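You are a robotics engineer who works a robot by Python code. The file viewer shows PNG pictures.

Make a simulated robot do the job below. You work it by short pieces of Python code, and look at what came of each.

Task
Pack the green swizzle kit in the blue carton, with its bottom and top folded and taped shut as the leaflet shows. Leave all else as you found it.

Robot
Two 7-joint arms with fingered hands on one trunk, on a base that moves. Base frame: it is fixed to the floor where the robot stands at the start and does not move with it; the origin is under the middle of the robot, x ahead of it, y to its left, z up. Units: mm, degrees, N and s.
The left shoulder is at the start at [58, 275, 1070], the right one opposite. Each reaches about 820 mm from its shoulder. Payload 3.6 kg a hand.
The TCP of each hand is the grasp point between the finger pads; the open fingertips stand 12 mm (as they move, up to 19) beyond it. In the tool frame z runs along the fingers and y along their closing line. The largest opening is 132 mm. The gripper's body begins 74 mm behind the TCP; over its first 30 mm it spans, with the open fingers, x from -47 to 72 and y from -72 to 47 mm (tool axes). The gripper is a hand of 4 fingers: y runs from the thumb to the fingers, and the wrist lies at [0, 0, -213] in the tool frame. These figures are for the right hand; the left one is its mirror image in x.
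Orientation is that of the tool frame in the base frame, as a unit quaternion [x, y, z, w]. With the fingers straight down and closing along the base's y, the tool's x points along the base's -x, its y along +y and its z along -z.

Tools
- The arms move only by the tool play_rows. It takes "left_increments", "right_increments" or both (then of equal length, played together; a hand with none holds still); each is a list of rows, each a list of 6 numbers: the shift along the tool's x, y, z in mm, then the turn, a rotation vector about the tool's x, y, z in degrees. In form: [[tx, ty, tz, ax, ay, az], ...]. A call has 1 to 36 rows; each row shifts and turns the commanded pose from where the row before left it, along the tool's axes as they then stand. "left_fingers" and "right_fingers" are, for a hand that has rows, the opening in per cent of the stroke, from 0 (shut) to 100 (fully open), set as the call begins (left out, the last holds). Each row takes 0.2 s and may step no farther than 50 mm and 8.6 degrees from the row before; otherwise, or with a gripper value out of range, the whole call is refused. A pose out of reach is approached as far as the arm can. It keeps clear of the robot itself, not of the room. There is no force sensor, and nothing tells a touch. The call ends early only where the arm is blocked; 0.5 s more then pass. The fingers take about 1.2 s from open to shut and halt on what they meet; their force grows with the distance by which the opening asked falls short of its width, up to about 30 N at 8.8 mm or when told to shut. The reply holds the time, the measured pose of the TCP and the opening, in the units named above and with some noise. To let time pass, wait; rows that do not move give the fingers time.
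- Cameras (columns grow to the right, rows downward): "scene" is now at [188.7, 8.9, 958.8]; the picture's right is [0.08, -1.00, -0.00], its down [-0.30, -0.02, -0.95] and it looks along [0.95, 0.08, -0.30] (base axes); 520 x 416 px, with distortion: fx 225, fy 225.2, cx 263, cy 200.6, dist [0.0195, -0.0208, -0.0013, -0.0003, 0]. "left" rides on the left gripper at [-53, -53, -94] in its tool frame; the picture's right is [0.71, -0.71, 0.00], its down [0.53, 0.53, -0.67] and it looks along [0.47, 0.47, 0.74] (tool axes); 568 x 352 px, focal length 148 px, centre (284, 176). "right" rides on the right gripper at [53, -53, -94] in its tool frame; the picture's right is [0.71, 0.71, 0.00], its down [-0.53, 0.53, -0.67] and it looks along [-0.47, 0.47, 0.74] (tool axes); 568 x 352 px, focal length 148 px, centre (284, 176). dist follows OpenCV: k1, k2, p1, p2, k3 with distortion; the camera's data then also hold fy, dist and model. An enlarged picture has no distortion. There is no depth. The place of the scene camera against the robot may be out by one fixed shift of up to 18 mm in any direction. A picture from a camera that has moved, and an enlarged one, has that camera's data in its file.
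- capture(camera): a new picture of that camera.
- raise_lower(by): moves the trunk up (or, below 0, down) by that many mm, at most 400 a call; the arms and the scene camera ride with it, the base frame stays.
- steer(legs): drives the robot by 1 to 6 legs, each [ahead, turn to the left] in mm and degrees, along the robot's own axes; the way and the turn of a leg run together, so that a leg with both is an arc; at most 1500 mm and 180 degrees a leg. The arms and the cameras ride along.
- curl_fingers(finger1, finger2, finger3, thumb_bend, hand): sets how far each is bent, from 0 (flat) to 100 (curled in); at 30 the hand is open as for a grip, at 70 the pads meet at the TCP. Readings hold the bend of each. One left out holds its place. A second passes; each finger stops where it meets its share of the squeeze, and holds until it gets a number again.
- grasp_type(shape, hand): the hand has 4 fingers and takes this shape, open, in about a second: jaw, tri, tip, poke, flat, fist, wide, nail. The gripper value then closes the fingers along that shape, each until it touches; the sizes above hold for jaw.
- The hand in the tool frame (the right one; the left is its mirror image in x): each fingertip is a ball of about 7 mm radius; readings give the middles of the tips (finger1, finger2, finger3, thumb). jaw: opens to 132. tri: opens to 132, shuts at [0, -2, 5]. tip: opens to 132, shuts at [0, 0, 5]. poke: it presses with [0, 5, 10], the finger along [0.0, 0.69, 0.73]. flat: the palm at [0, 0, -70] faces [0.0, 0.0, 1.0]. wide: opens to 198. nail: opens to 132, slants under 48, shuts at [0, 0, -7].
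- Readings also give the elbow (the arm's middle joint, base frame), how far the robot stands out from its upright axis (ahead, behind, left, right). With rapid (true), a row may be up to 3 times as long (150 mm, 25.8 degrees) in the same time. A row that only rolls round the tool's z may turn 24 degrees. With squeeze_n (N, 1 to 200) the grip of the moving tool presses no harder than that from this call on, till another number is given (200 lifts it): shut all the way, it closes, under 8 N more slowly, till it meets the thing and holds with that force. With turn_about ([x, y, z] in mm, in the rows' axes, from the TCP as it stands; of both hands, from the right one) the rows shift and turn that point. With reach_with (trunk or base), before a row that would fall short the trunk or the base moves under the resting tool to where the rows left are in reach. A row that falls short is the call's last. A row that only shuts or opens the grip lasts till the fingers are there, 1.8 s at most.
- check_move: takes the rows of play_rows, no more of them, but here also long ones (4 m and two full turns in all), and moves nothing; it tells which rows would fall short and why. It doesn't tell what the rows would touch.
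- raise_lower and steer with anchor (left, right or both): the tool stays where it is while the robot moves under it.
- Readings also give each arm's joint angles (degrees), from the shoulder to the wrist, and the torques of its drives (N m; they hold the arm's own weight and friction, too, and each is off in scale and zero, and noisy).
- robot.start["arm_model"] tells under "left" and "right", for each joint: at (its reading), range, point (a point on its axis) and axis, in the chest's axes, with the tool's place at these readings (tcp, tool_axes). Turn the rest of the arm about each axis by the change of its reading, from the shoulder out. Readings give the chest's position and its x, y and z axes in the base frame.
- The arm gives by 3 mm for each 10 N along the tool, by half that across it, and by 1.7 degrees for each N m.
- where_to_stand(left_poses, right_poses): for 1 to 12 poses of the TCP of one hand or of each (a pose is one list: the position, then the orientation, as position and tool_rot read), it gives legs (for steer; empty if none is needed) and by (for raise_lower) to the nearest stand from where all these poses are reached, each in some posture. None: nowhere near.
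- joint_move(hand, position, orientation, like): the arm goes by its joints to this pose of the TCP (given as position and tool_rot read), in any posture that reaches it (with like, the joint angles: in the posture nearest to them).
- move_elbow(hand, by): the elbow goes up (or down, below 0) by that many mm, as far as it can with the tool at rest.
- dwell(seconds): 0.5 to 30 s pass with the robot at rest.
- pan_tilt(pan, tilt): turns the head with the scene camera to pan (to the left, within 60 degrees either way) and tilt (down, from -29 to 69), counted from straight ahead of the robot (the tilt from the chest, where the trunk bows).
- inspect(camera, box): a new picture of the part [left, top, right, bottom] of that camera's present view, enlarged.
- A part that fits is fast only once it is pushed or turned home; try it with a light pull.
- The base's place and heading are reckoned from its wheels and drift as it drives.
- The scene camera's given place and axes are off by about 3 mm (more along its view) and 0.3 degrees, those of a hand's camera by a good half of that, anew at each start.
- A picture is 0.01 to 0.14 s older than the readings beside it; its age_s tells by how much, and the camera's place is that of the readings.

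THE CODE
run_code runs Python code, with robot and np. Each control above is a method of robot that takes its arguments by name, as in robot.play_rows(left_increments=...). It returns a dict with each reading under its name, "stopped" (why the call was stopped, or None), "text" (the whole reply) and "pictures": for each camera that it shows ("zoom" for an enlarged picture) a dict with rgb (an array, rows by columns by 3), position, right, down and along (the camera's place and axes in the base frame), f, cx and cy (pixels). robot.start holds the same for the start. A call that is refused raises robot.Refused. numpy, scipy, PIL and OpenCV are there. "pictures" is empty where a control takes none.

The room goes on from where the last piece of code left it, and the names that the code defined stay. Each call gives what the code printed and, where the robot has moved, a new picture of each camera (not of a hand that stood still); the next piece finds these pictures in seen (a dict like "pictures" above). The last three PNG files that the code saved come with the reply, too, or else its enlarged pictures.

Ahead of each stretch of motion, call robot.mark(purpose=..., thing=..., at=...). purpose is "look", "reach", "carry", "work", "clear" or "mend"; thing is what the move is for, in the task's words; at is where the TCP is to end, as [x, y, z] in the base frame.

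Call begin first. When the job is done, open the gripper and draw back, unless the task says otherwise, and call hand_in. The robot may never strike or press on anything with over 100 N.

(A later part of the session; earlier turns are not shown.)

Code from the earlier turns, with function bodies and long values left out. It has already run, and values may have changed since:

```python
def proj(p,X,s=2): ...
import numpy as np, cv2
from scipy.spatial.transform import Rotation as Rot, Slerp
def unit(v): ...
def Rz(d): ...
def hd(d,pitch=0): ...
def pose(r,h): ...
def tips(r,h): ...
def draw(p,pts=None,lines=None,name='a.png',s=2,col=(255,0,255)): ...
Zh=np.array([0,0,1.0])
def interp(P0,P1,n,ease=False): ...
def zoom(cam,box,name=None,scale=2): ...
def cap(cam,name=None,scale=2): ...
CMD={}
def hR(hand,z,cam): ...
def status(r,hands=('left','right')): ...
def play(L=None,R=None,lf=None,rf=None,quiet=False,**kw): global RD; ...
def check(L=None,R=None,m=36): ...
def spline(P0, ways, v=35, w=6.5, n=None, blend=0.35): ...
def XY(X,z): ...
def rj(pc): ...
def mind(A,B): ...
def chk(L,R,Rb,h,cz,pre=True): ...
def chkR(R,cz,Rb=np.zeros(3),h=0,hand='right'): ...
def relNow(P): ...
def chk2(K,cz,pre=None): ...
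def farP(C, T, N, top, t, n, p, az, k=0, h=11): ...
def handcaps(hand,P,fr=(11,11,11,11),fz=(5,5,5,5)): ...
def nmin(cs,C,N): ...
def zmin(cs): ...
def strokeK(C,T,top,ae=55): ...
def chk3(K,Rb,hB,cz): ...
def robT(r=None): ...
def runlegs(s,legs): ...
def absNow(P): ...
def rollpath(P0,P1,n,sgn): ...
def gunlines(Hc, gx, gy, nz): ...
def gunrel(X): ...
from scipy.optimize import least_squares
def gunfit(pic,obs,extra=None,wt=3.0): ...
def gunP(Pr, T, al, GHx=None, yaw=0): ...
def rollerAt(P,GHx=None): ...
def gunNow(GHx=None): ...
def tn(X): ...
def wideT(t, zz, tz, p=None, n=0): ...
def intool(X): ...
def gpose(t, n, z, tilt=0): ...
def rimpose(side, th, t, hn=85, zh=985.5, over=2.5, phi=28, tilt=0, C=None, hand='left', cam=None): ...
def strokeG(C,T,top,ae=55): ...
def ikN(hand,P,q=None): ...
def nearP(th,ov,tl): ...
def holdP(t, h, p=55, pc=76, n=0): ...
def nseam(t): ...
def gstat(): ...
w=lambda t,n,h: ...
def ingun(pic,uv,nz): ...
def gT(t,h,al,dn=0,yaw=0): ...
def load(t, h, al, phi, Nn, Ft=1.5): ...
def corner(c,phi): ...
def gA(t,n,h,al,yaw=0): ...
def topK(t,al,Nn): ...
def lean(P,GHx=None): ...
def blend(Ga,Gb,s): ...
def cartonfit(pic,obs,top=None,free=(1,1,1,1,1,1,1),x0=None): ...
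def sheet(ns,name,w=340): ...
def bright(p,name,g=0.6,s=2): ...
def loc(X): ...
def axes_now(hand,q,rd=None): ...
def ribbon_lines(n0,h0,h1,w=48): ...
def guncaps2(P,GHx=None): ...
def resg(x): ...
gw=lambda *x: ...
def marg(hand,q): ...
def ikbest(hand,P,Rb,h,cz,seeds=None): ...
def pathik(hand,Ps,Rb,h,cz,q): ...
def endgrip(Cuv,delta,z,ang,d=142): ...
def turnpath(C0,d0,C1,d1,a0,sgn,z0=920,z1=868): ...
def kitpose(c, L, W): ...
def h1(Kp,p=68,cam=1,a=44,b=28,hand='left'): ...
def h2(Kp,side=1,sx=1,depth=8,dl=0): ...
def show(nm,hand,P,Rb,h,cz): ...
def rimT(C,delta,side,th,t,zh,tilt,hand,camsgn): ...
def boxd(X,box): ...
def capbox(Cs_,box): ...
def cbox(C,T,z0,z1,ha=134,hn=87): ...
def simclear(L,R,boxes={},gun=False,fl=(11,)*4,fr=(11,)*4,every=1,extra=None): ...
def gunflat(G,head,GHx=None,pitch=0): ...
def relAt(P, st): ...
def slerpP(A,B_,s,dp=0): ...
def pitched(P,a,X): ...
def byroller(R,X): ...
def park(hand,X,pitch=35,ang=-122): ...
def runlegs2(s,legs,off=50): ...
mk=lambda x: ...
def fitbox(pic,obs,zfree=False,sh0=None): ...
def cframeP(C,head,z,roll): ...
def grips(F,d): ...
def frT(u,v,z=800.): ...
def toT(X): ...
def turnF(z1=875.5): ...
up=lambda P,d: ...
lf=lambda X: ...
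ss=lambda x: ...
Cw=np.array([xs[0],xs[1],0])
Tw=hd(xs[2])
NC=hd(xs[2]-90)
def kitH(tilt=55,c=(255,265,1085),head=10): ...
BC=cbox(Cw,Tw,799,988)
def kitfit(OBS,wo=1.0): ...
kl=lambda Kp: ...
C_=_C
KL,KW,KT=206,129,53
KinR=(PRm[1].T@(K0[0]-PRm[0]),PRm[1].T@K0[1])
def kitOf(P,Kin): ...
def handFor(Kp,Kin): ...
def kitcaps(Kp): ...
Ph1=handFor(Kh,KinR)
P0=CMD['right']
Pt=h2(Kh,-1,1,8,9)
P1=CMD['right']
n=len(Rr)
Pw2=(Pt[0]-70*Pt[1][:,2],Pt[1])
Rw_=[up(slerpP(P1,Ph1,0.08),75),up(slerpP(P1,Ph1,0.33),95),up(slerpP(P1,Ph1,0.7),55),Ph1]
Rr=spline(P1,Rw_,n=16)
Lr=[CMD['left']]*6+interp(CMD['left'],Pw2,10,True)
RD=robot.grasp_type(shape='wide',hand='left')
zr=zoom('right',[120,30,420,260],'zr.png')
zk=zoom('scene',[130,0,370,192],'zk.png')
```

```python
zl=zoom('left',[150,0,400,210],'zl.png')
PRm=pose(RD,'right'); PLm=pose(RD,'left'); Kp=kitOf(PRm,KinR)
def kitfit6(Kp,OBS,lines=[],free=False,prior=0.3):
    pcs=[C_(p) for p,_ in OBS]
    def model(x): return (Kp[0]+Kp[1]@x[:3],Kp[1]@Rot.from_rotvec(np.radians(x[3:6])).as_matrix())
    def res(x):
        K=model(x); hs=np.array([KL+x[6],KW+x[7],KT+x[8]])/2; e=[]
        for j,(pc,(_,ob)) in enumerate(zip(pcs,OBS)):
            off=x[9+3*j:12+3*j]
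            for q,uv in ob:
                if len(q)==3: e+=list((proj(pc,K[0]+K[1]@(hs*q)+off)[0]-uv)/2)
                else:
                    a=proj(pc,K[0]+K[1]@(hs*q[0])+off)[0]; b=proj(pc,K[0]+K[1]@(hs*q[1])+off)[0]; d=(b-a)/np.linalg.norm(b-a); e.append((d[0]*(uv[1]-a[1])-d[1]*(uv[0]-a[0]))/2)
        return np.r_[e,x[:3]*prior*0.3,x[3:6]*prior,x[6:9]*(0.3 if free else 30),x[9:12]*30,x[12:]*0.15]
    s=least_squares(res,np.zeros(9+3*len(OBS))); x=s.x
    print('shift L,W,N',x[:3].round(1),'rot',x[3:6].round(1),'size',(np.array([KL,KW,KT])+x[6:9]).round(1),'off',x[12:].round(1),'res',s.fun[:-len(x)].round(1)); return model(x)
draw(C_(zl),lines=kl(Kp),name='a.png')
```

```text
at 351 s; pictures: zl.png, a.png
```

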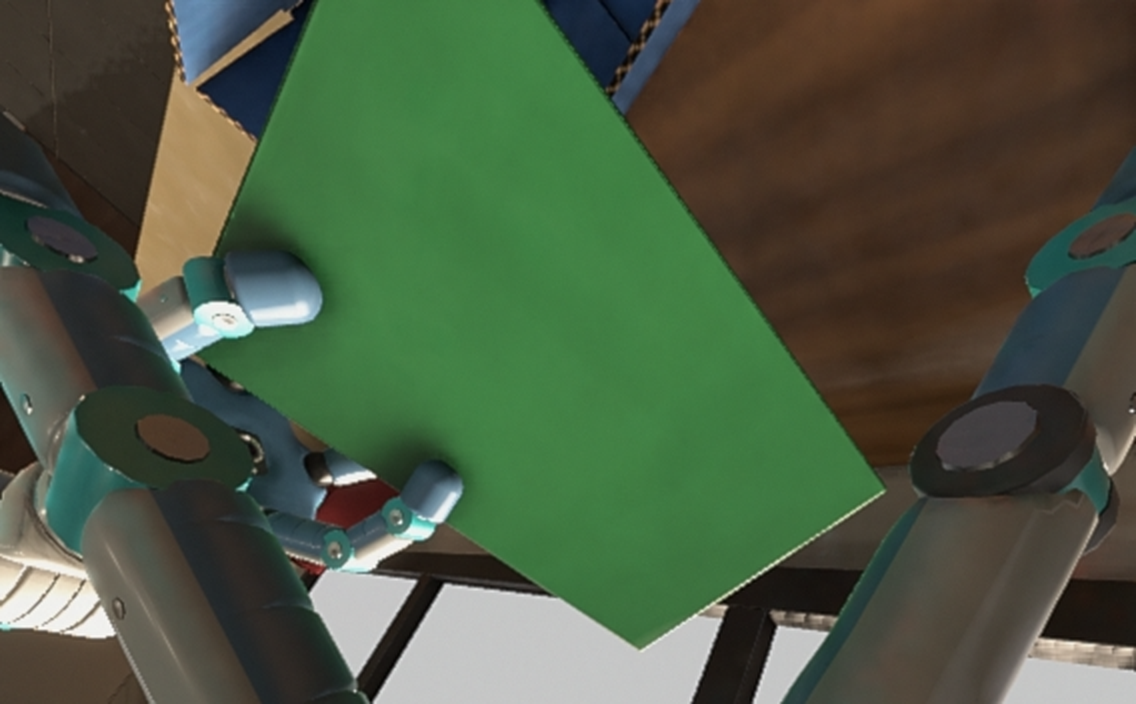

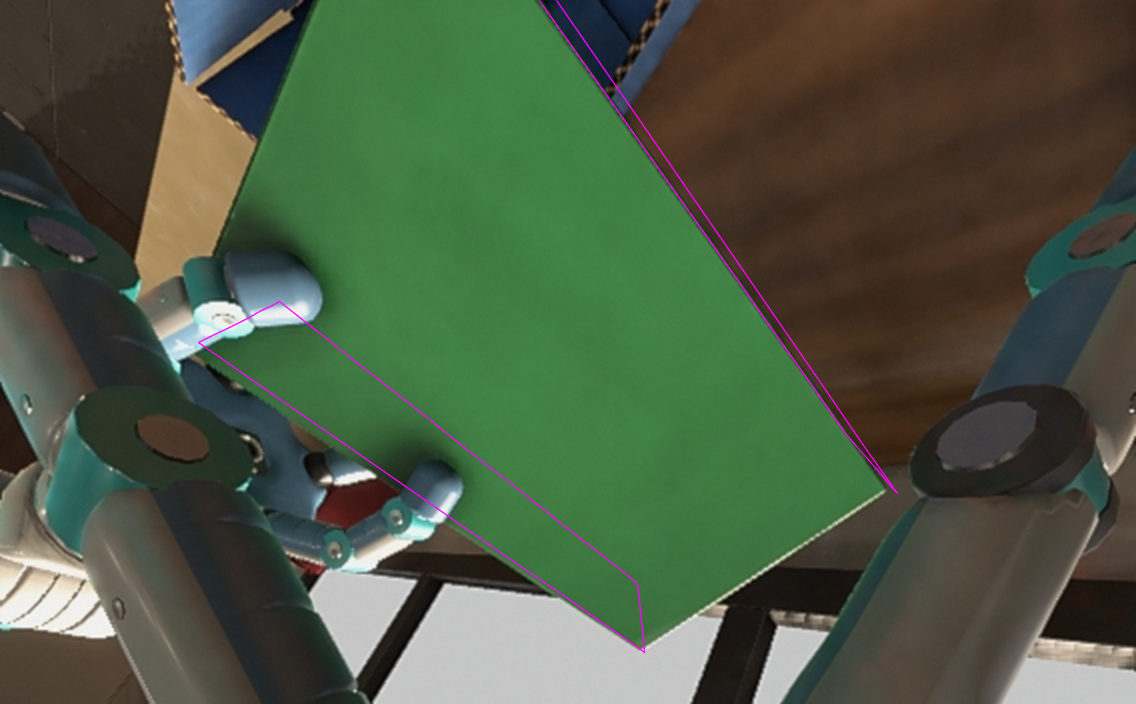

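```python
OBS=[(zl,[((1,1,-1),(641,651)),((1,-1,-1),(886,491)),(((-1,-1,-1),(1,-1,-1)),(543,0)),(((-1,-1,-1),(-1,1,-1)),(314,0)),(((-1,-1,-1),(-1,1,-1)),(214,255)),(((-1,1,-1),(1,1,-1)),(200,356)),(((-1,1,-1),(1,1,-1)),(375,475))]),
     (zk,[((-1,1,-1),(745,181)),((-1,1,1),(848,394)),((-1,-1,1),(459,706)),((-1,-1,-1),(319,545)),((1,-1,-1),(324,453))]),
     (zr,[((1,1,1),(61,277)),((1,-1,1),(384,172)),((-1,-1,1),(843,229))])]
Ka=kitfit6(Kp,OBS,free=True); Kb=kitfit6(Kp,OBS[:1]); Kc=kitfit6(Kp,OBS)
for K in (Kp,Ka,Kb,Kc): print('face centre in left tool',(PLm[1].T@(K[0]-K[1][:,2]*KT/2-PLm[0])).round(1),'axes',np.degrees(Rot.from_matrix(PLm[1].T@h2(K,-1,1)[1]).as_rotvec()).round(1))
```

```text
shift L,W,N [-3.8  1.6 -2.1] rot [-0.8 -0.8 -0.2] size [205.  127.4  53.7] off [ 4.1  6.2 -3.3  2.5  0.4 -2.3] res [-0.9  0.3  0.9 -1.  -0.2  0.8 -0.6 -0.5  0.2 -0.1  0.1  0.1 -0.3  0.1  0.2 -0.1  0.4  0.1 -0.7  0.3 -0.9 -1.2  0.9  0.5  0.5]
shift L,W,N [-3.6  2.  -1.3] rot [ 0.  -0.8 -0.1] size [206. 129.  53.] off [] res [-1.8 -0.2  1.2 -0.5 -0.1  0.4 -0.1 -0.5  0.2]
shift L,W,N [-3.7  2.1 -1.2] rot [-0.7 -0.8 -0.2] size [206. 129.  53.] off [ 6.1  7.9 -3.   2.   2.2 -2.4] res [-1.6  0.2  0.9 -1.4  0.2  0.9 -0.4 -0.9 -0.2  1.   0.9 -0.  -1.6 -1.2 -0.5  0.1  1.2  0.  -0.3  0.1 -0.7 -0.6  1.1  0.3  0.2]
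face centre in left tool [-7.   2.3 70. ] axes [-0.3 -0.2 -0. ]
face centre in left tool [-10.4   3.5  67.9] axes [-1.1 -1.  -0.2]
face centre in left tool [-10.3   4.3  68.7] axes [-0.3 -1.  -0.2]
face centre in left tool [-10.3   4.1  68.8] axes [-1.  -1.  -0.2]
at 351 s; pictures: none, as the robot has not moved
```

```python
Pt=h2(Kc,-1,1,12,7)
Lr=interp(CMD['left'],Pt,7,True)
r=play(Lr,None)
PLm=pose(RD,'left'); PRm2=pose(RD,'right'); print('right moved',(PRm2[0]-PRm[0]).round(1))
Kn=kitOf(PRm2,(PRm[1].T@(Kc[0]-PRm[0]),PRm[1].T@Kc[1]))
print('face centre in left tool',(PLm[1].T@(Kn[0]-Kn[1][:,2]*KT/2-PLm[0])).round(1))
pl=cap('left'); draw(C_(pl),lines=kl(Kn),name='l.png'); zk=zoom('scene',[130,0,370,192],'zk.png'); zr=zoom('right',[120,100,420,330],'zr.png')
```

```text
t=354.0 stopped=None
 left p=[ 828.5   15.3 1105.2] err=[1.5 1.7 2.4] rot=[ 0.1 -0.   0.3] w=196.6 q=[ 107.   15. -106.   51.  -24.   52.  122.]
     tq=[17.02, 7.54, 3.11, -2.3, 0.3, -0.06, 0.02]
right moved [ 0.   0.  -0.1]
face centre in left tool [-9.  -0.9 -4.5]
at 354 s; pictures: scene, left, l.png, zk.png, zr.png
```

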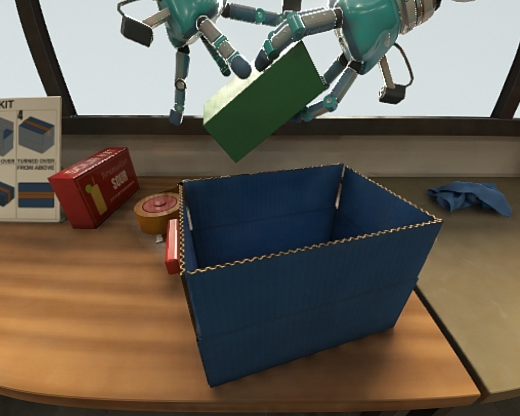

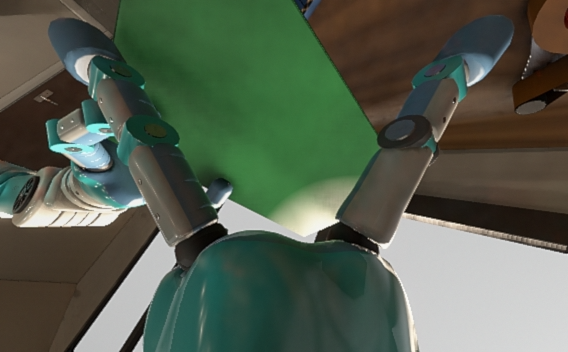

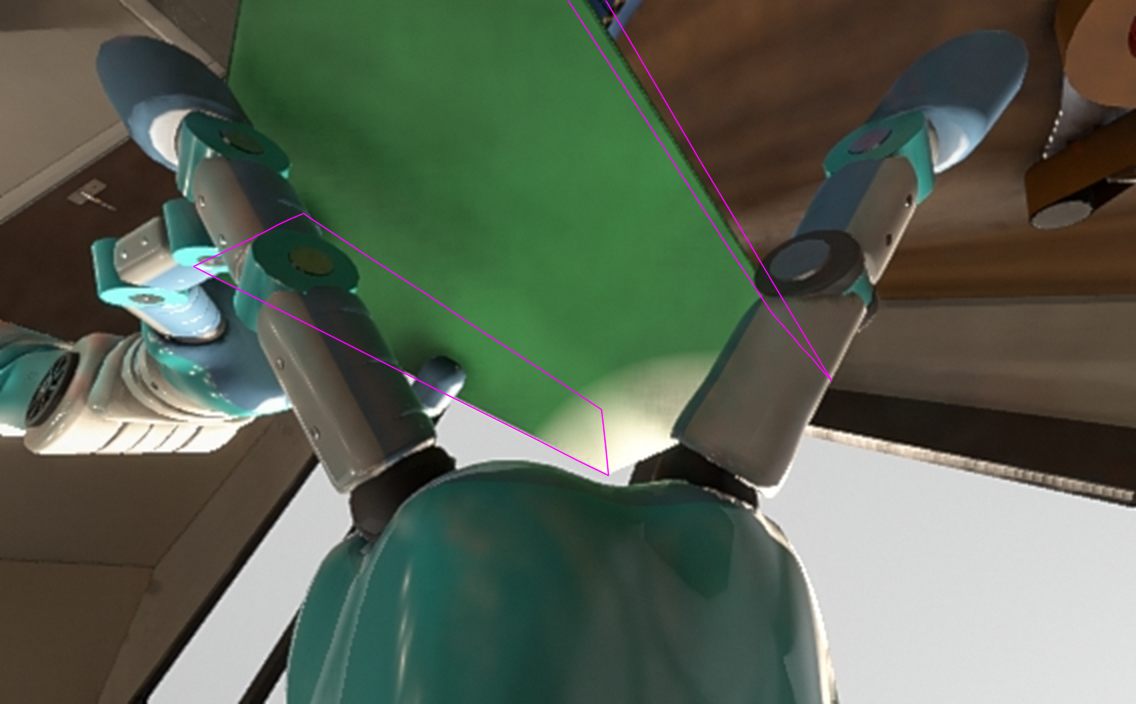

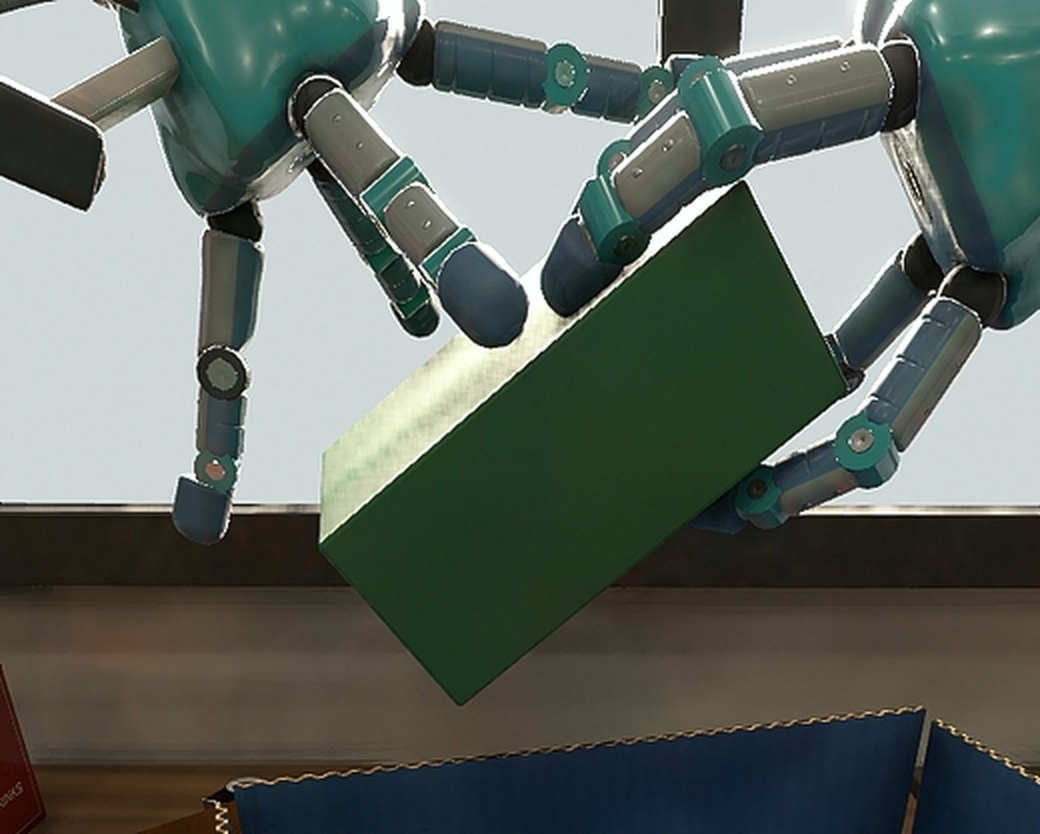

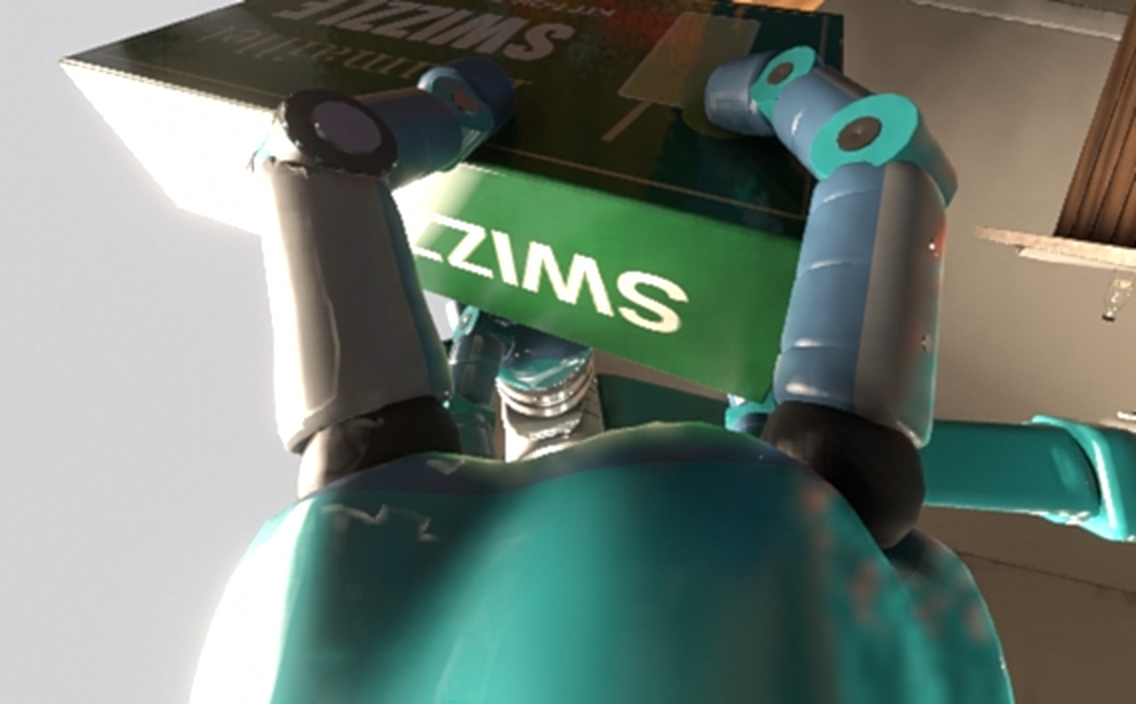

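```python
print(RD['left_fingertips'])
Pt2=(Pt[0]+5*Pt[1][:,2]-1*Pt[1][:,0],Pt[1])
r=play([Pt2],None)
PLm=pose(RD,'left'); print('face centre in left tool',(PLm[1].T@(Kn[0]-Kn[1][:,2]*KT/2-PLm[0])).round(1))
RD=robot.curl_fingers(finger2=50,thumb_bend=50,hand='left'); status(RD); print(RD['stopped'],RD['left_fingertips'],RD['left_bend'])
pl=cap('left'); draw(C_(pl),lines=kl(Kn),name='l.png'); zk=zoom('scene',[130,0,370,192],'zk.png'); zr=zoom('right',[120,100,420,330],'zr.png')
```

```text
[[-105.0, -0.4, -17.9], [-0.4, 101.8, -14.9], [103.8, 0.3, -17.0], [0.3, -105.4, -18.5]]
t=354.7 stopped=None
 left p=[ 827.8   12.  1101.8] err=[0.4 1.5 3.1] rot=[ 0.1 -0.   0.3] w=196.5 q=[ 107.   15. -106.   51.  -24.   52.  122.]
     tq=[16.21, 7.59, 2.99, -1.79, 0.17, -0.09, 0.06]
face centre in left tool [-6.9 -1.  -8.8]
t=356.0 stopped=None
 left p=[ 826.5   12.9 1101.2] err=[-0.9  2.4  2.5] rot=[ 0.  -0.3  0.4] w=113.3 q=[ 107.   15. -106.   51.  -24.   52.  122.]
     tq=[17.04, 6.51, 3.78, -1.57, 0.63, -0.23, 0.05]
 right p=[ 798.1  -52.9 1110.1] err=[ 3.9 -1.7  1.1] rot=[-0.5 -0.  -0.1] w=72.2 q=[ 81.  77. -87. 120. -75.  16. 107.]
     tq=[13.03, 4.75, 8.88, -0.41, -0.03, -1.65, -0.2]
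None [[-105.0, -0.4, -17.9], [0.1, 70.6, 5.8], [103.7, 0.0, -16.9], [0.0, -72.0, 6.3]] [0.0, 31.0, 0.0, 30.0]
at 356 s; pictures: scene, left, l.png, zk.png, zr.png
```

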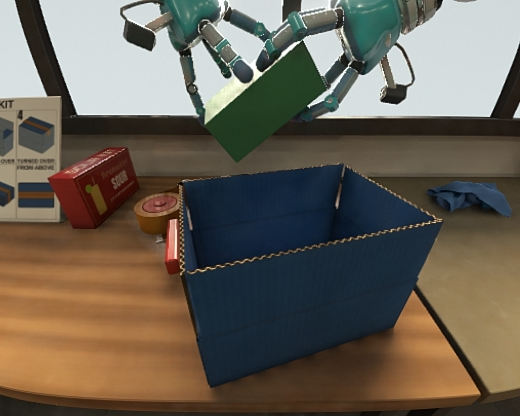

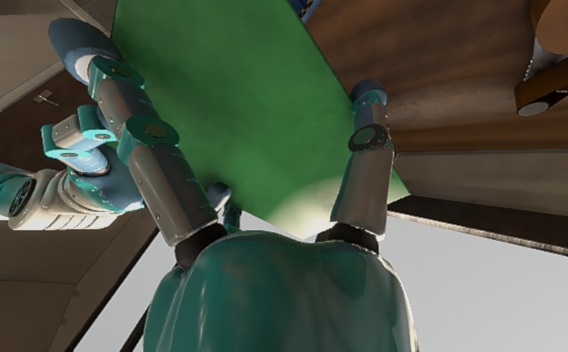

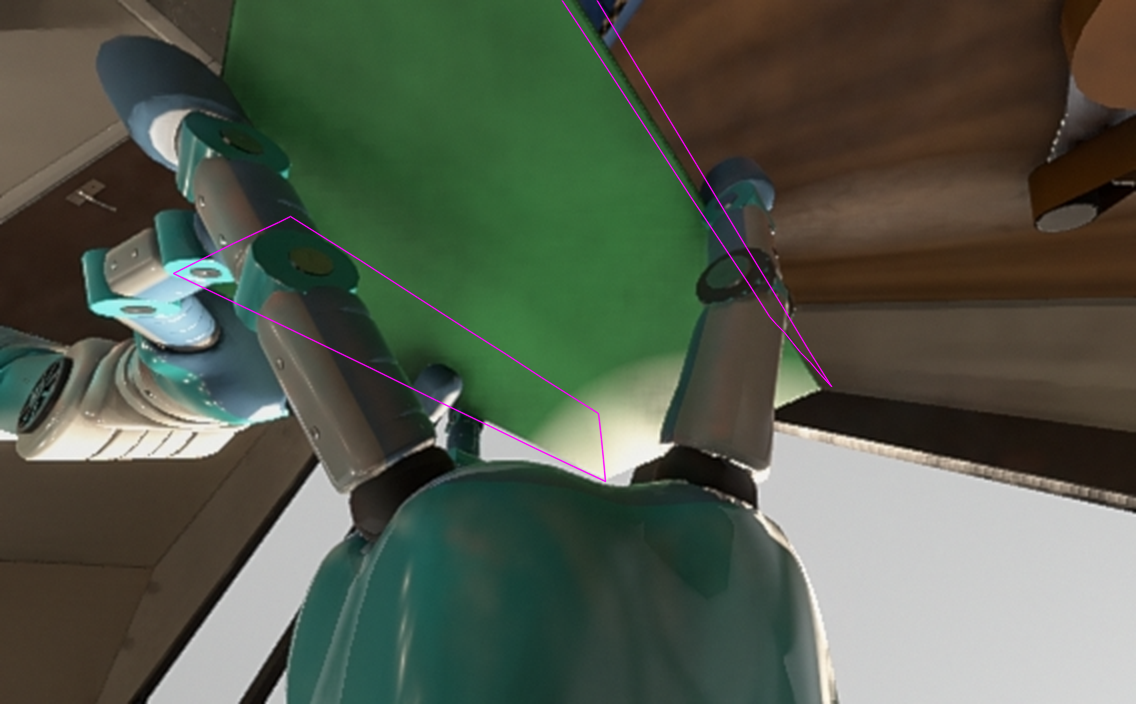

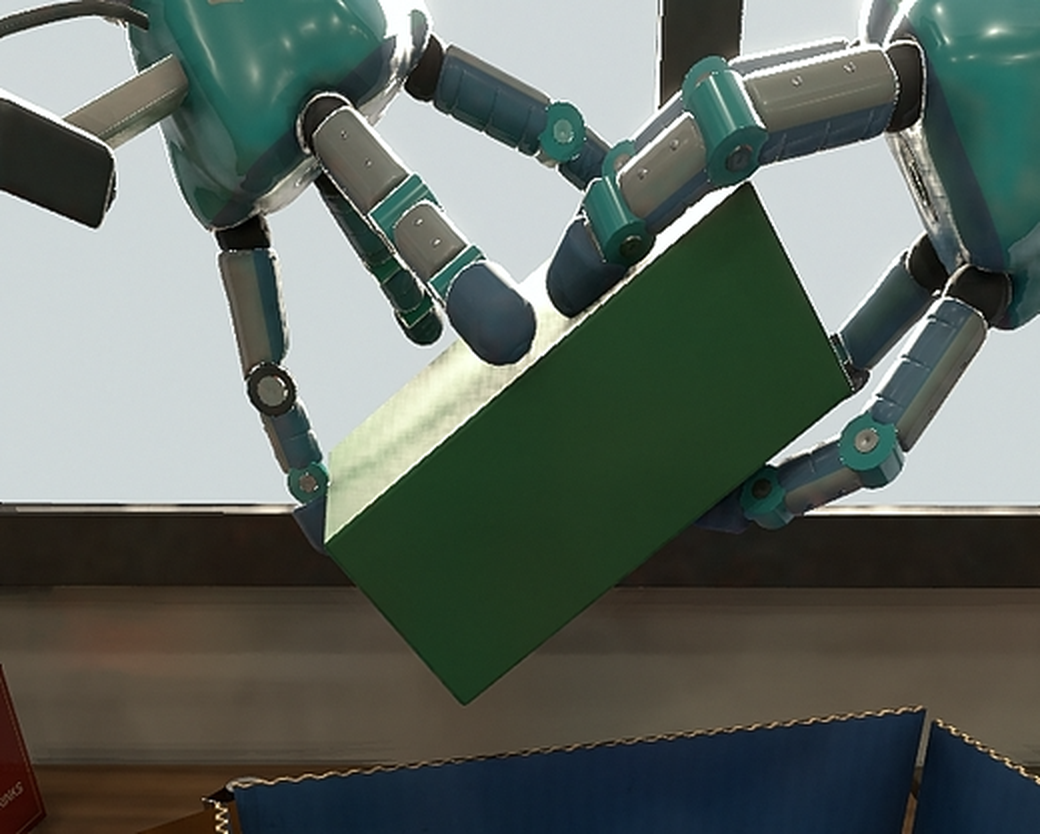

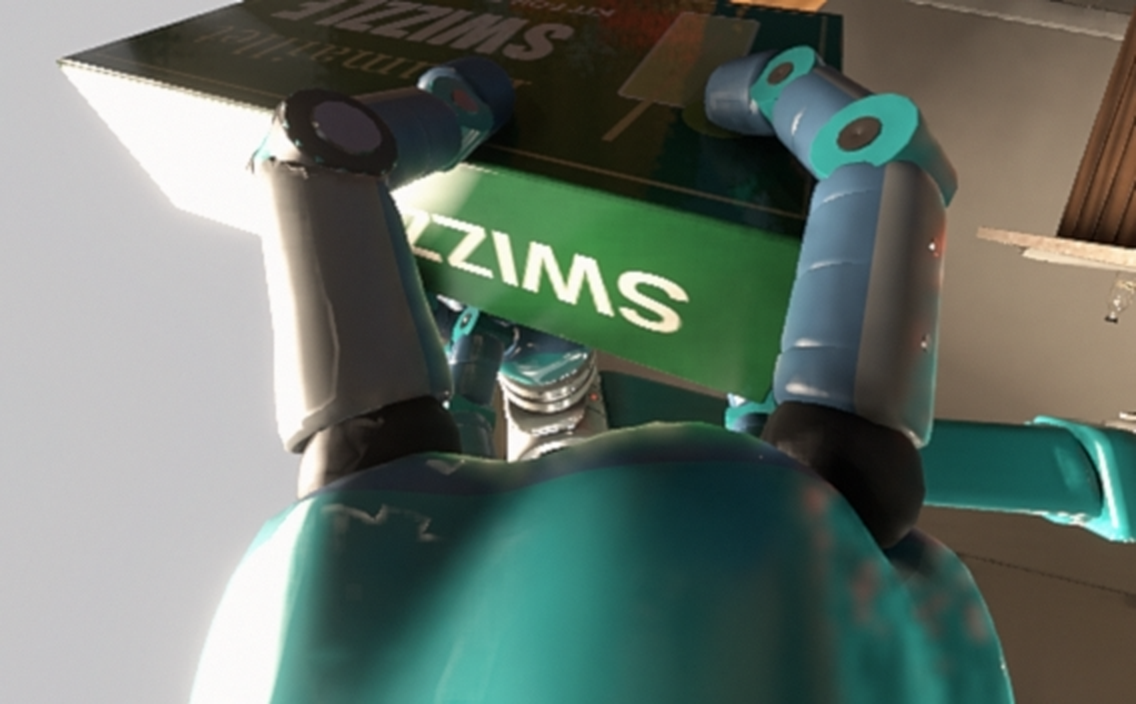

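```python
robot.mark(purpose='clear',thing='green swizzle kit, let go by the right hand',at=(CMD['right'][0]-90*CMD['right'][1][:,2]).round().tolist())
r=play(None,[CMD['right']],rf=67); print(RD['right_fingertips'],RD['left_fingertips'],RD['left_joint torques'])
pl=cap('left'); draw(C_(pl),lines=kl(Kn),name='l.png'); zk=zoom('scene',[130,0,370,192],'zk.png'); zr=zoom('right',[120,100,420,330],'zr.png')
```

```text
t=358.2 stopped=None
 right p=[ 797.9  -52.1 1110. ] err=[ 3.7 -0.9  1. ] rot=[-0.1  0.1 -0. ] w=81.1 q=[ 81.  77. -87. 119. -75.  16. 106.]
     tq=[10.09, 4.83, 5.53, 0.35, 0.02, -0.35, -0.02]
[[45.6, -0.2, 5.0], [0.1, 46.3, 6.0], [-45.3, 0.1, 5.0], [-0.3, -49.0, 5.6]] [[-105.0, -0.4, -17.9], [0.6, 68.6, 6.9], [104.5, 0.0, -17.6], [0.1, -73.4, 4.8]] [20.02, 9.59, 5.45, -3.74, 0.89, -0.89, 0.13]
at 358 s; pictures: scene, right, l.png, zk.png, zr.png
```

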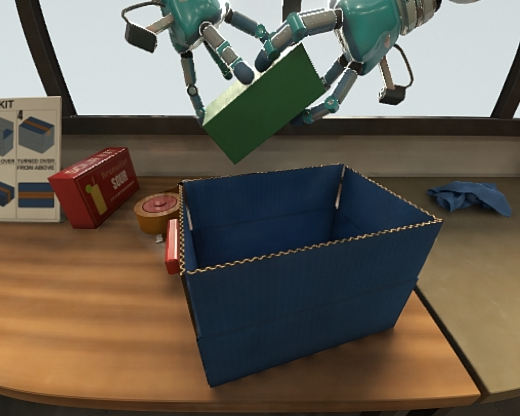

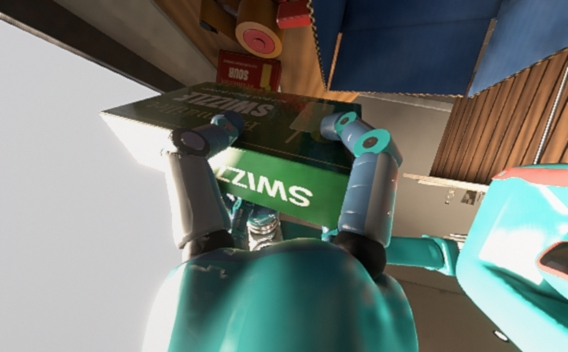

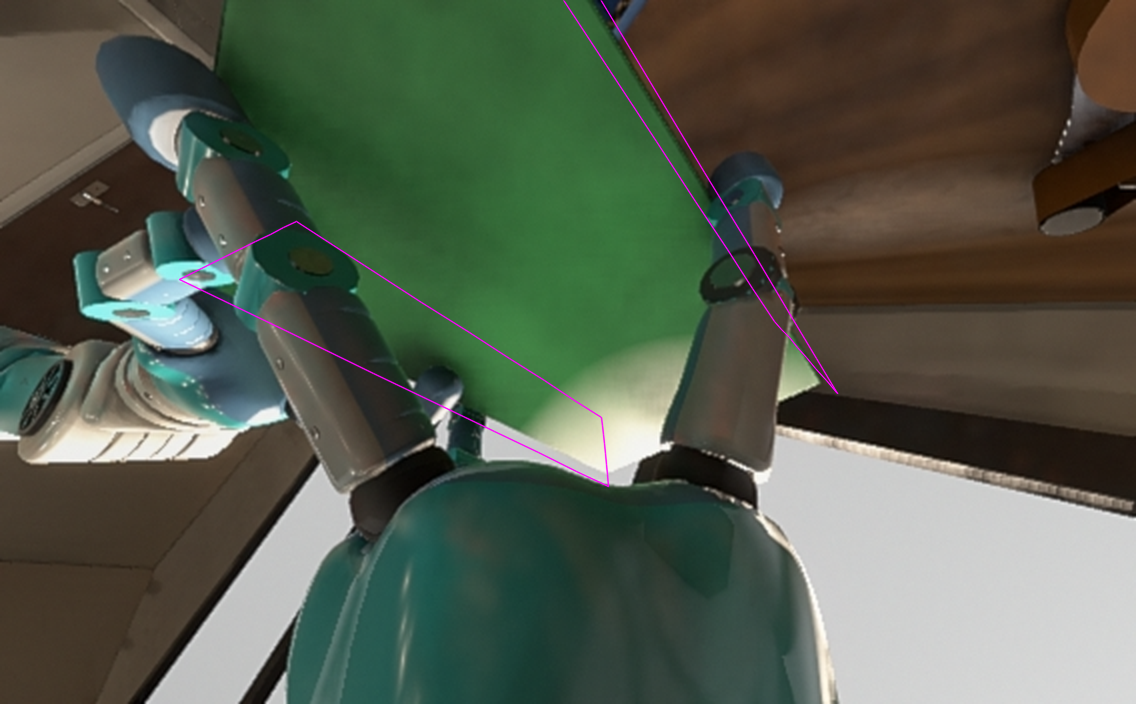

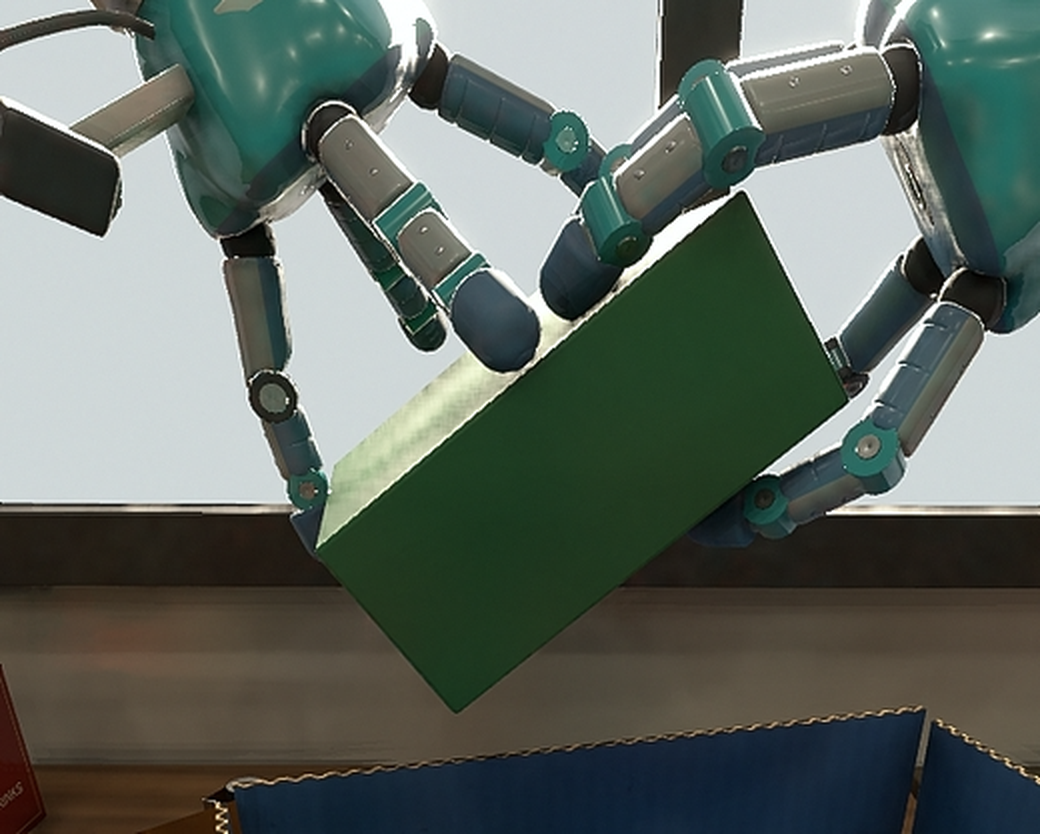

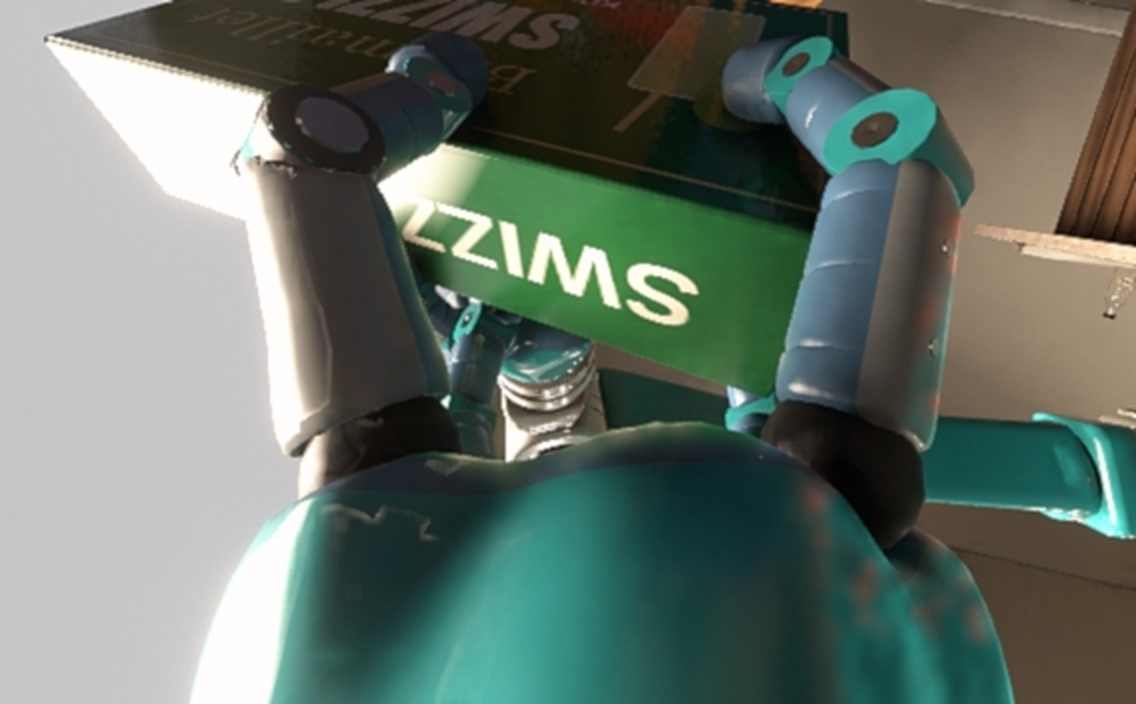

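```python
r=play(None,[CMD['right']],rf=76); print(RD['right_fingertips'],RD['left_fingertips'],RD['left_joint torques'])
pl=cap('left'); draw(C_(pl),lines=kl(Kn),name='l.png'); zk=zoom('scene',[130,0,370,192],'zk.png'); zr=zoom('right',[120,100,420,330],'zr.png')
```

```text
t=359.6 stopped=None
 right p=[ 796.7  -52.1 1109.9] err=[ 2.5 -0.9  0.9] rot=[-0.1  0.   0.2] w=99.2 q=[ 81.  77. -87. 120. -75.  16. 106.]
     tq=[9.69, 6.17, 5.21, -0.61, 0.01, -0.34, 0.02]
[[56.8, -0.3, 5.7], [0.1, 56.4, 5.0], [-55.3, -0.3, 4.7], [-0.2, -56.2, 4.7]] [[-105.0, -0.4, -17.9], [0.6, 68.6, 6.9], [104.5, 0.0, -17.6], [0.1, -73.4, 4.8]] [20.04, 8.85, 4.97, -3.74, 0.91, -0.54, 0.1]
at 360 s; pictures: scene, right, l.png, zk.png, zr.png
```

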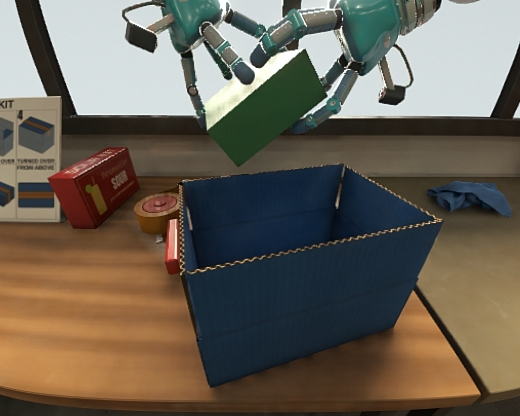

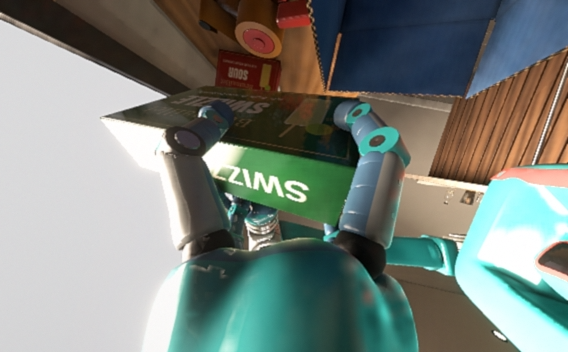

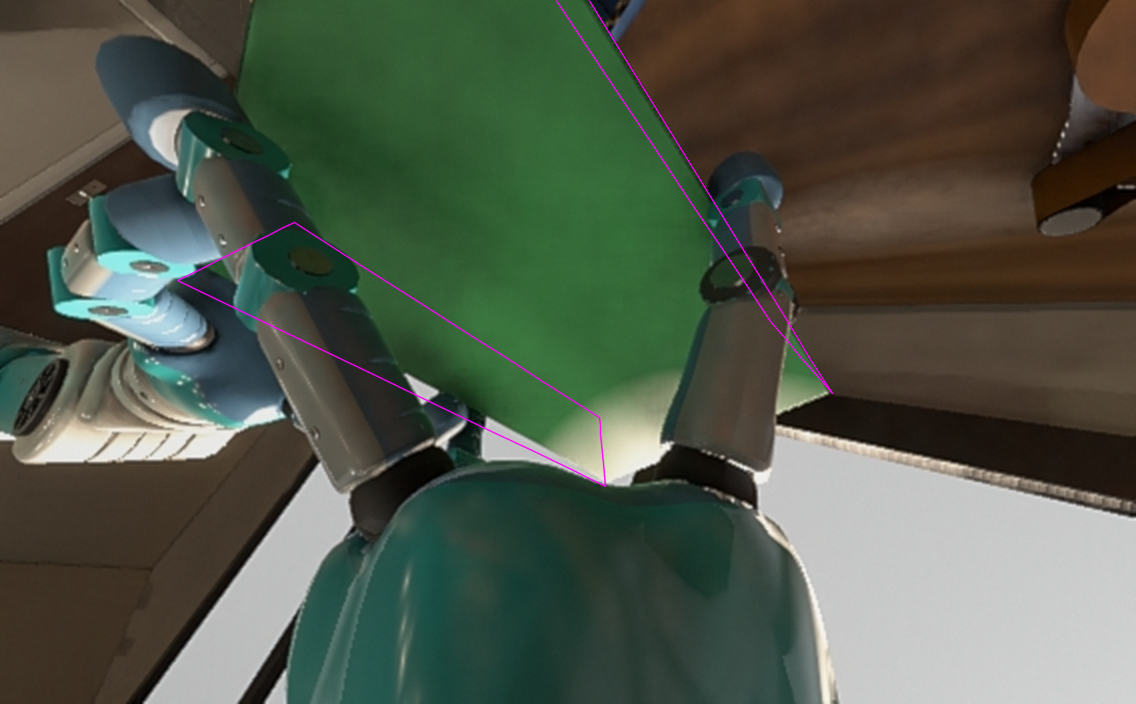

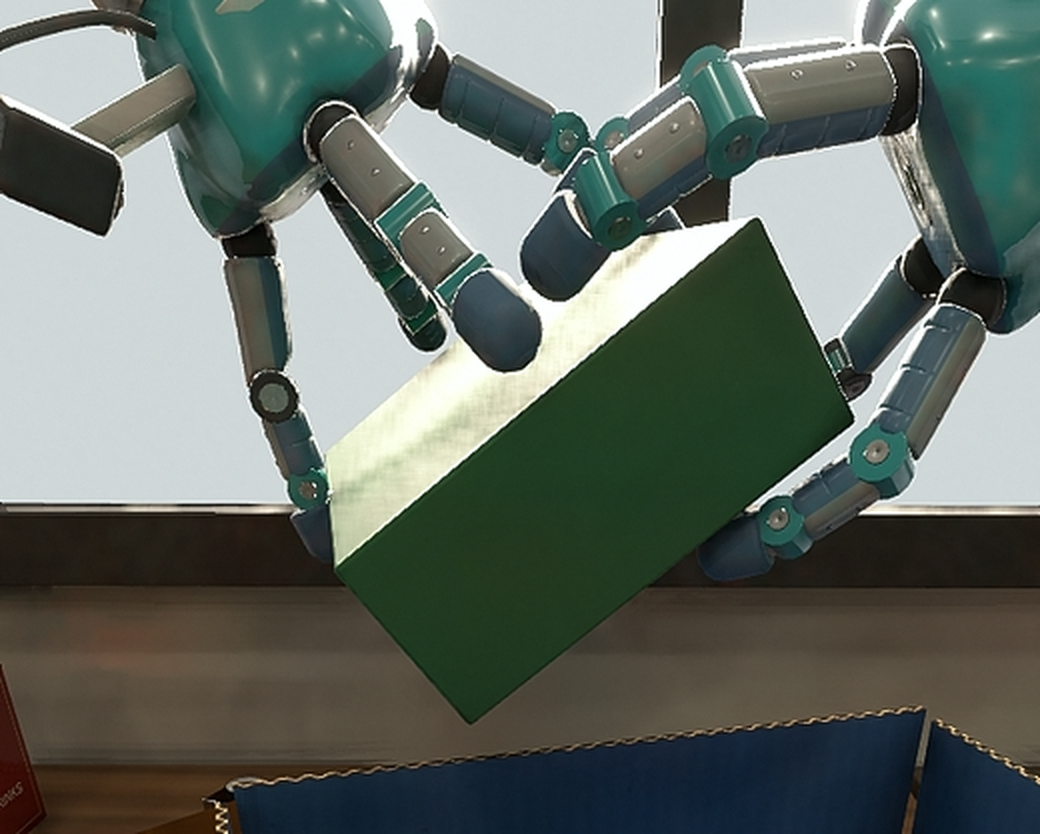

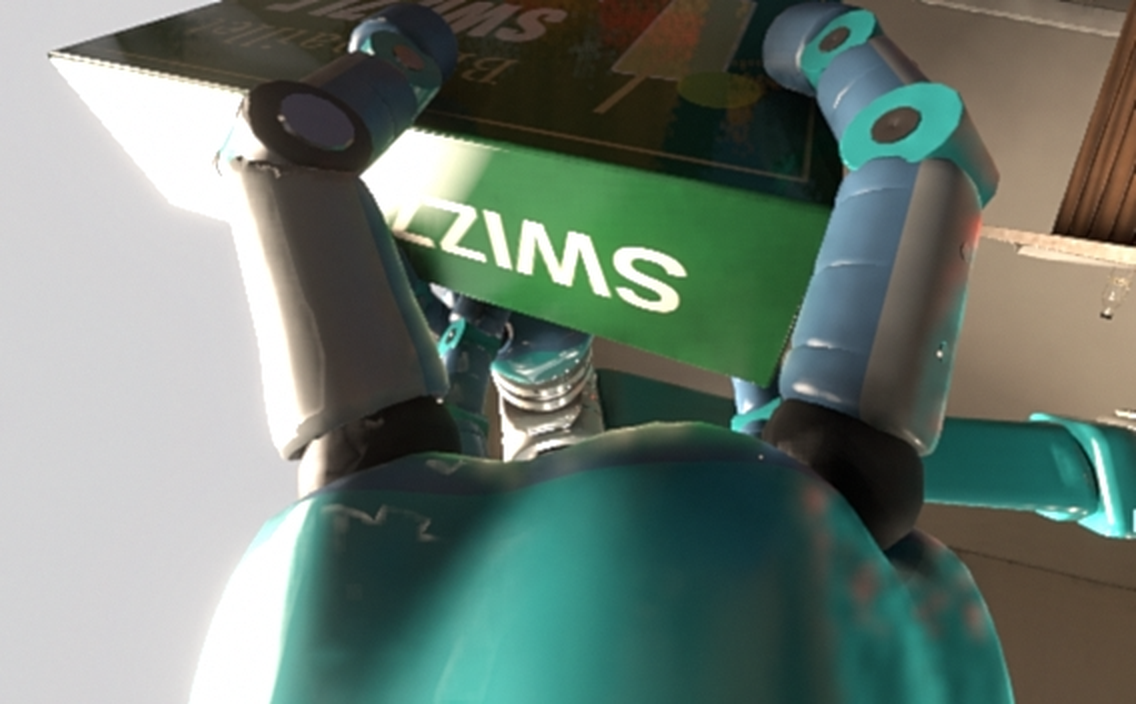

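```python
PLm=pose(RD,'left')
OBS=[(pl,[((1,-1,-1),(831,393)),(((-1,-1,-1),(1,-1,-1)),(586,0)),(((-1,-1,-1),(1,-1,-1)),(700,190)),(((-1,-1,-1),(-1,1,-1)),(253,0)),(((-1,-1,-1),(-1,1,-1)),(240,90)),(((-1,1,-1),(1,1,-1)),(407,372)),(((-1,1,-1),(1,1,-1)),(548,446)),(((1,-1,-1),(1,1,-1)),(780,412)),(((1,-1,-1),(1,1,-1)),(640,466))]),
     (zk,[((-1,1,-1),(757,215)),((-1,1,1),(853,420)),((-1,-1,1),(471,724)),((-1,-1,-1),(335,569)),((1,-1,-1),(326,456))])]
KW=128
Kd=kitfit6(Kn,OBS,prior=0.1)
def inL(K):
    PLm=pose(RD,'left'); print('face centre in left tool',(PLm[1].T@(K[0]-K[1][:,2]*KT/2-PLm[0])).round(1),'axes',np.degrees(Rot.from_matrix(PLm[1].T@h2(K,-1,1)[1]).as_rotvec()).round(1))
inL(Kd); print([(Kd[1].T@(t-Kd[0])).round(1) for t in tips(RD,'right')]); print([(Kd[1].T@(t-Kd[0])).round(1) for t in tips(RD,'left')])
```

```text
shift L,W,N [ 1.5 -0.9  5. ] rot [ 0.4  1.3 -0. ] size [206. 128.  53.] off [ 3.9  7.4 -2.2] res [-0.7 -1.4 -0.5  1.7  1.1 -0.8 -1.4 -1.6 -0.7  0.7  0.9  0.8  0.4 -0.2 -1.4 -0.7  0.1  0.  -0.3 -0.1]
face centre in left tool [-5.6 -0.6 -6.4] axes [0.3 1.2 0.3]
[array([-87.5,  20.8,  34.9]), array([-87.1,  22. , -45.3]), array([-13. ,  50.1, -43.6]), array([-13.1,  49.8,  34.9])]
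[array([-99.1,   0.6, -40. ]), array([  6.3,  69.3, -13.5]), array([110.3,   0. , -35.4]), array([  5.2, -72.8, -14.7])]
at 360 s; pictures: none, as the robot has not moved
```

```python
PLm=pose(RD,'left'); KinL=(PLm[1].T@(Kd[0]-PLm[0]),PLm[1].T@Kd[1])
ZH_S=900.; ZH_L=903.5
def pushR(a_in,zb,tilt=15,pc=65,n=0):
    # right hand, 2+2, the inner pair of fingertips at distance a_in from the middle (right end), height zb
    z=-np.cos(np.radians(tilt))*Zh+np.sin(np.radians(tilt))*Tw; out=unit(-Tw-z*(-Tw@z)); R=hR('right',z,out)
    return (XY(Cw-a_in*Tw+n*NC,zb)+out*rj(pc)/np.sqrt(2)-5*z,R)
def overL(t,n,z):
    x=-Tw; zz=-Zh; return (XY(Cw+t*Tw+n*NC,z),np.array([x,np.cross(zz,x),zz]).T)
P0=CMD['right']; Pa=(P0[0]-75*P0[1][:,2]+2*Kd[1][:,2],P0[1]); Prw=pushR(175,1035)
Rr=interp(P0,Pa,5,False)+spline(Pa,[slerpP(Pa,Prw,0.5,-25*Tw+10*Zh),Prw],v=30,w=7)
Pl1=overL(-3,0,1062); L0=CMD['left']
Lr=[L0]*5+spline(L0,[slerpP(L0,Pl1,0.5,12*Zh),Pl1],n=22)
Rr+= [Rr[-1]]*(len(Lr)-len(Rr)); print(len(Rr))
BC=cbox(Cw,Tw,799,989)
def hc_left(P): return handcaps('left',P,(105,72,105,72),(-18,6,-18,6))+kitcaps(kitOf(P,KinL))
simclear(Lr,Rr,{'carton':BC},fr=(56,)*4,fl=(72,)*4,extra={'left':hc_left}); ok=check(Lr,Rr)
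print([mind(hc_left(a),handcaps('right',b,(56,)*4))[0] for a,b in zip(Lr,Rr)])
```

```text
27
   ik left ((0,), 0)
   margin left ((23,), 25)
   left-body ((132, 'fore', 'head'), 26)
   left-carton ((22, 'kit'), 18)
   ik right ((0,), 0)
   margin right ((20,), 3)
   right-body ((236, 'f2p', 'head'), 0)
   right-carton ((50, 'f2'), 11)
   L-R ((-2, 'kit', 'f4'), 0)
   q end [111.  -0. -92.  60. -66.  76.  78.] [ 65.  87. -70. 112. -74.  69.  81.]
left hand would fall short: row 25, 26, 27 (row 25: the arm would meet the robot's body; short by 3.0 mm and 2.0 degrees; no clear posture reaches the last pose from here; it does with the base 200.0 mm ahead and 0.0 to the left and the trunk moved by -150.0; it does with the tool turned by [8.0, -13.0, 0.0] degrees about the base axes; with reach_with the robot looks for a place from which the rows are in reach) (27 rows)
[-2, -1, -1, 6, 20, 36, 51, 63, 77, 85, 95, 104, 96, 86, 75, 65, 57, 52, 49, 50, 54, 57, 53, 51, 53, 58, 61]
at 360 s; pictures: scene
```

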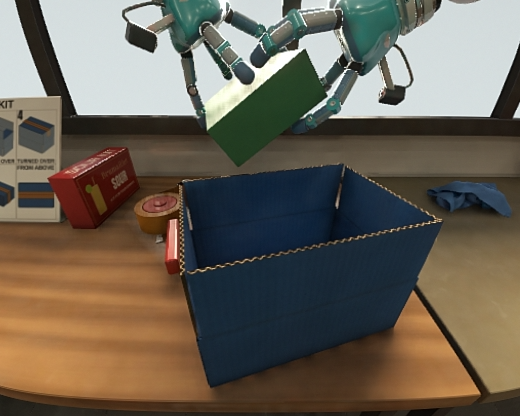

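```python
def asif(P,psi,ahead=0,dz=0):
    x,y,h=RD['robot x, y, heading']; c=np.array([x,y,0])+50*hd(h); c2=c+ahead*hd(h+psi/2)
    return (Rz(-psi)@(P[0]-c2)+c-dz*Zh,Rz(-psi)@P[1])
def quickcheck(hand,Ps):
    rows=[]; P=CMD[hand]
    for Q in Ps:
        rows.append(list(P[1].T@(Q[0]-P[0]))+list(np.degrees(Rot.from_matrix(P[1].T@Q[1]).as_rotvec()))); P=Q
    t=robot.check_move(**{hand+'_increments':[[float(v) for v in r_] for r_ in rows]})['text']; return t.split('\n')[0][:170]
def rimR(side,th,t,tilt): return rimpose(side,th,t,hn=85,zh=ZH_L,over=3,phi=8,tilt=tilt,hand='right',cam=-Tw)
for psi in (-8,-14):
    print('psi',psi)
    print('  L insert',quickcheck('left',[asif(P,psi) for P in [slerpP(L0,Pl1,0.5,12*Zh),Pl1,overL(-3,0,950),overL(-3,0,850),overL(0,0,1000),overL(70,0,1000),overL(0,-10,905)]]))
    print('  R',quickcheck('right',[asif(P,psi) for P in [Pa,Prw,pushR(145,962),pushR(72,885),pushR(120,1020),rimR(1,0,-100,0),rimR(1,40,-100,25),rimR(1,90,-100,28),up(rimR(1,40,-100,25),80),rimR(-1,0,-100,0),rimR(-1,45,-100,28),rimR(-1,90,-100,28)]]))
```

```text
psi -8
  L insert left hand would fall short: row 3, 4, 5, 7 (row 3: the arm would meet the other arm; short by 43.0 mm and 0.0 degrees; the last pose is in reach with the trunk moved by 5
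  R right hand would fall short: row 6, 7, 8, 9 (row 6: the arm would meet the other arm; short by 7.0 mm and 1.0 degrees; another posture of the arm reaches the last pose; w
psi -14
  L insert every row is in reach
  R right hand would fall short: row 6, 7, 8, 9 (row 6: the arm would meet the other arm; short by 42.0 mm and 6.0 degrees; another posture of the arm reaches the last pose;
at 360 s; pictures: scene
```

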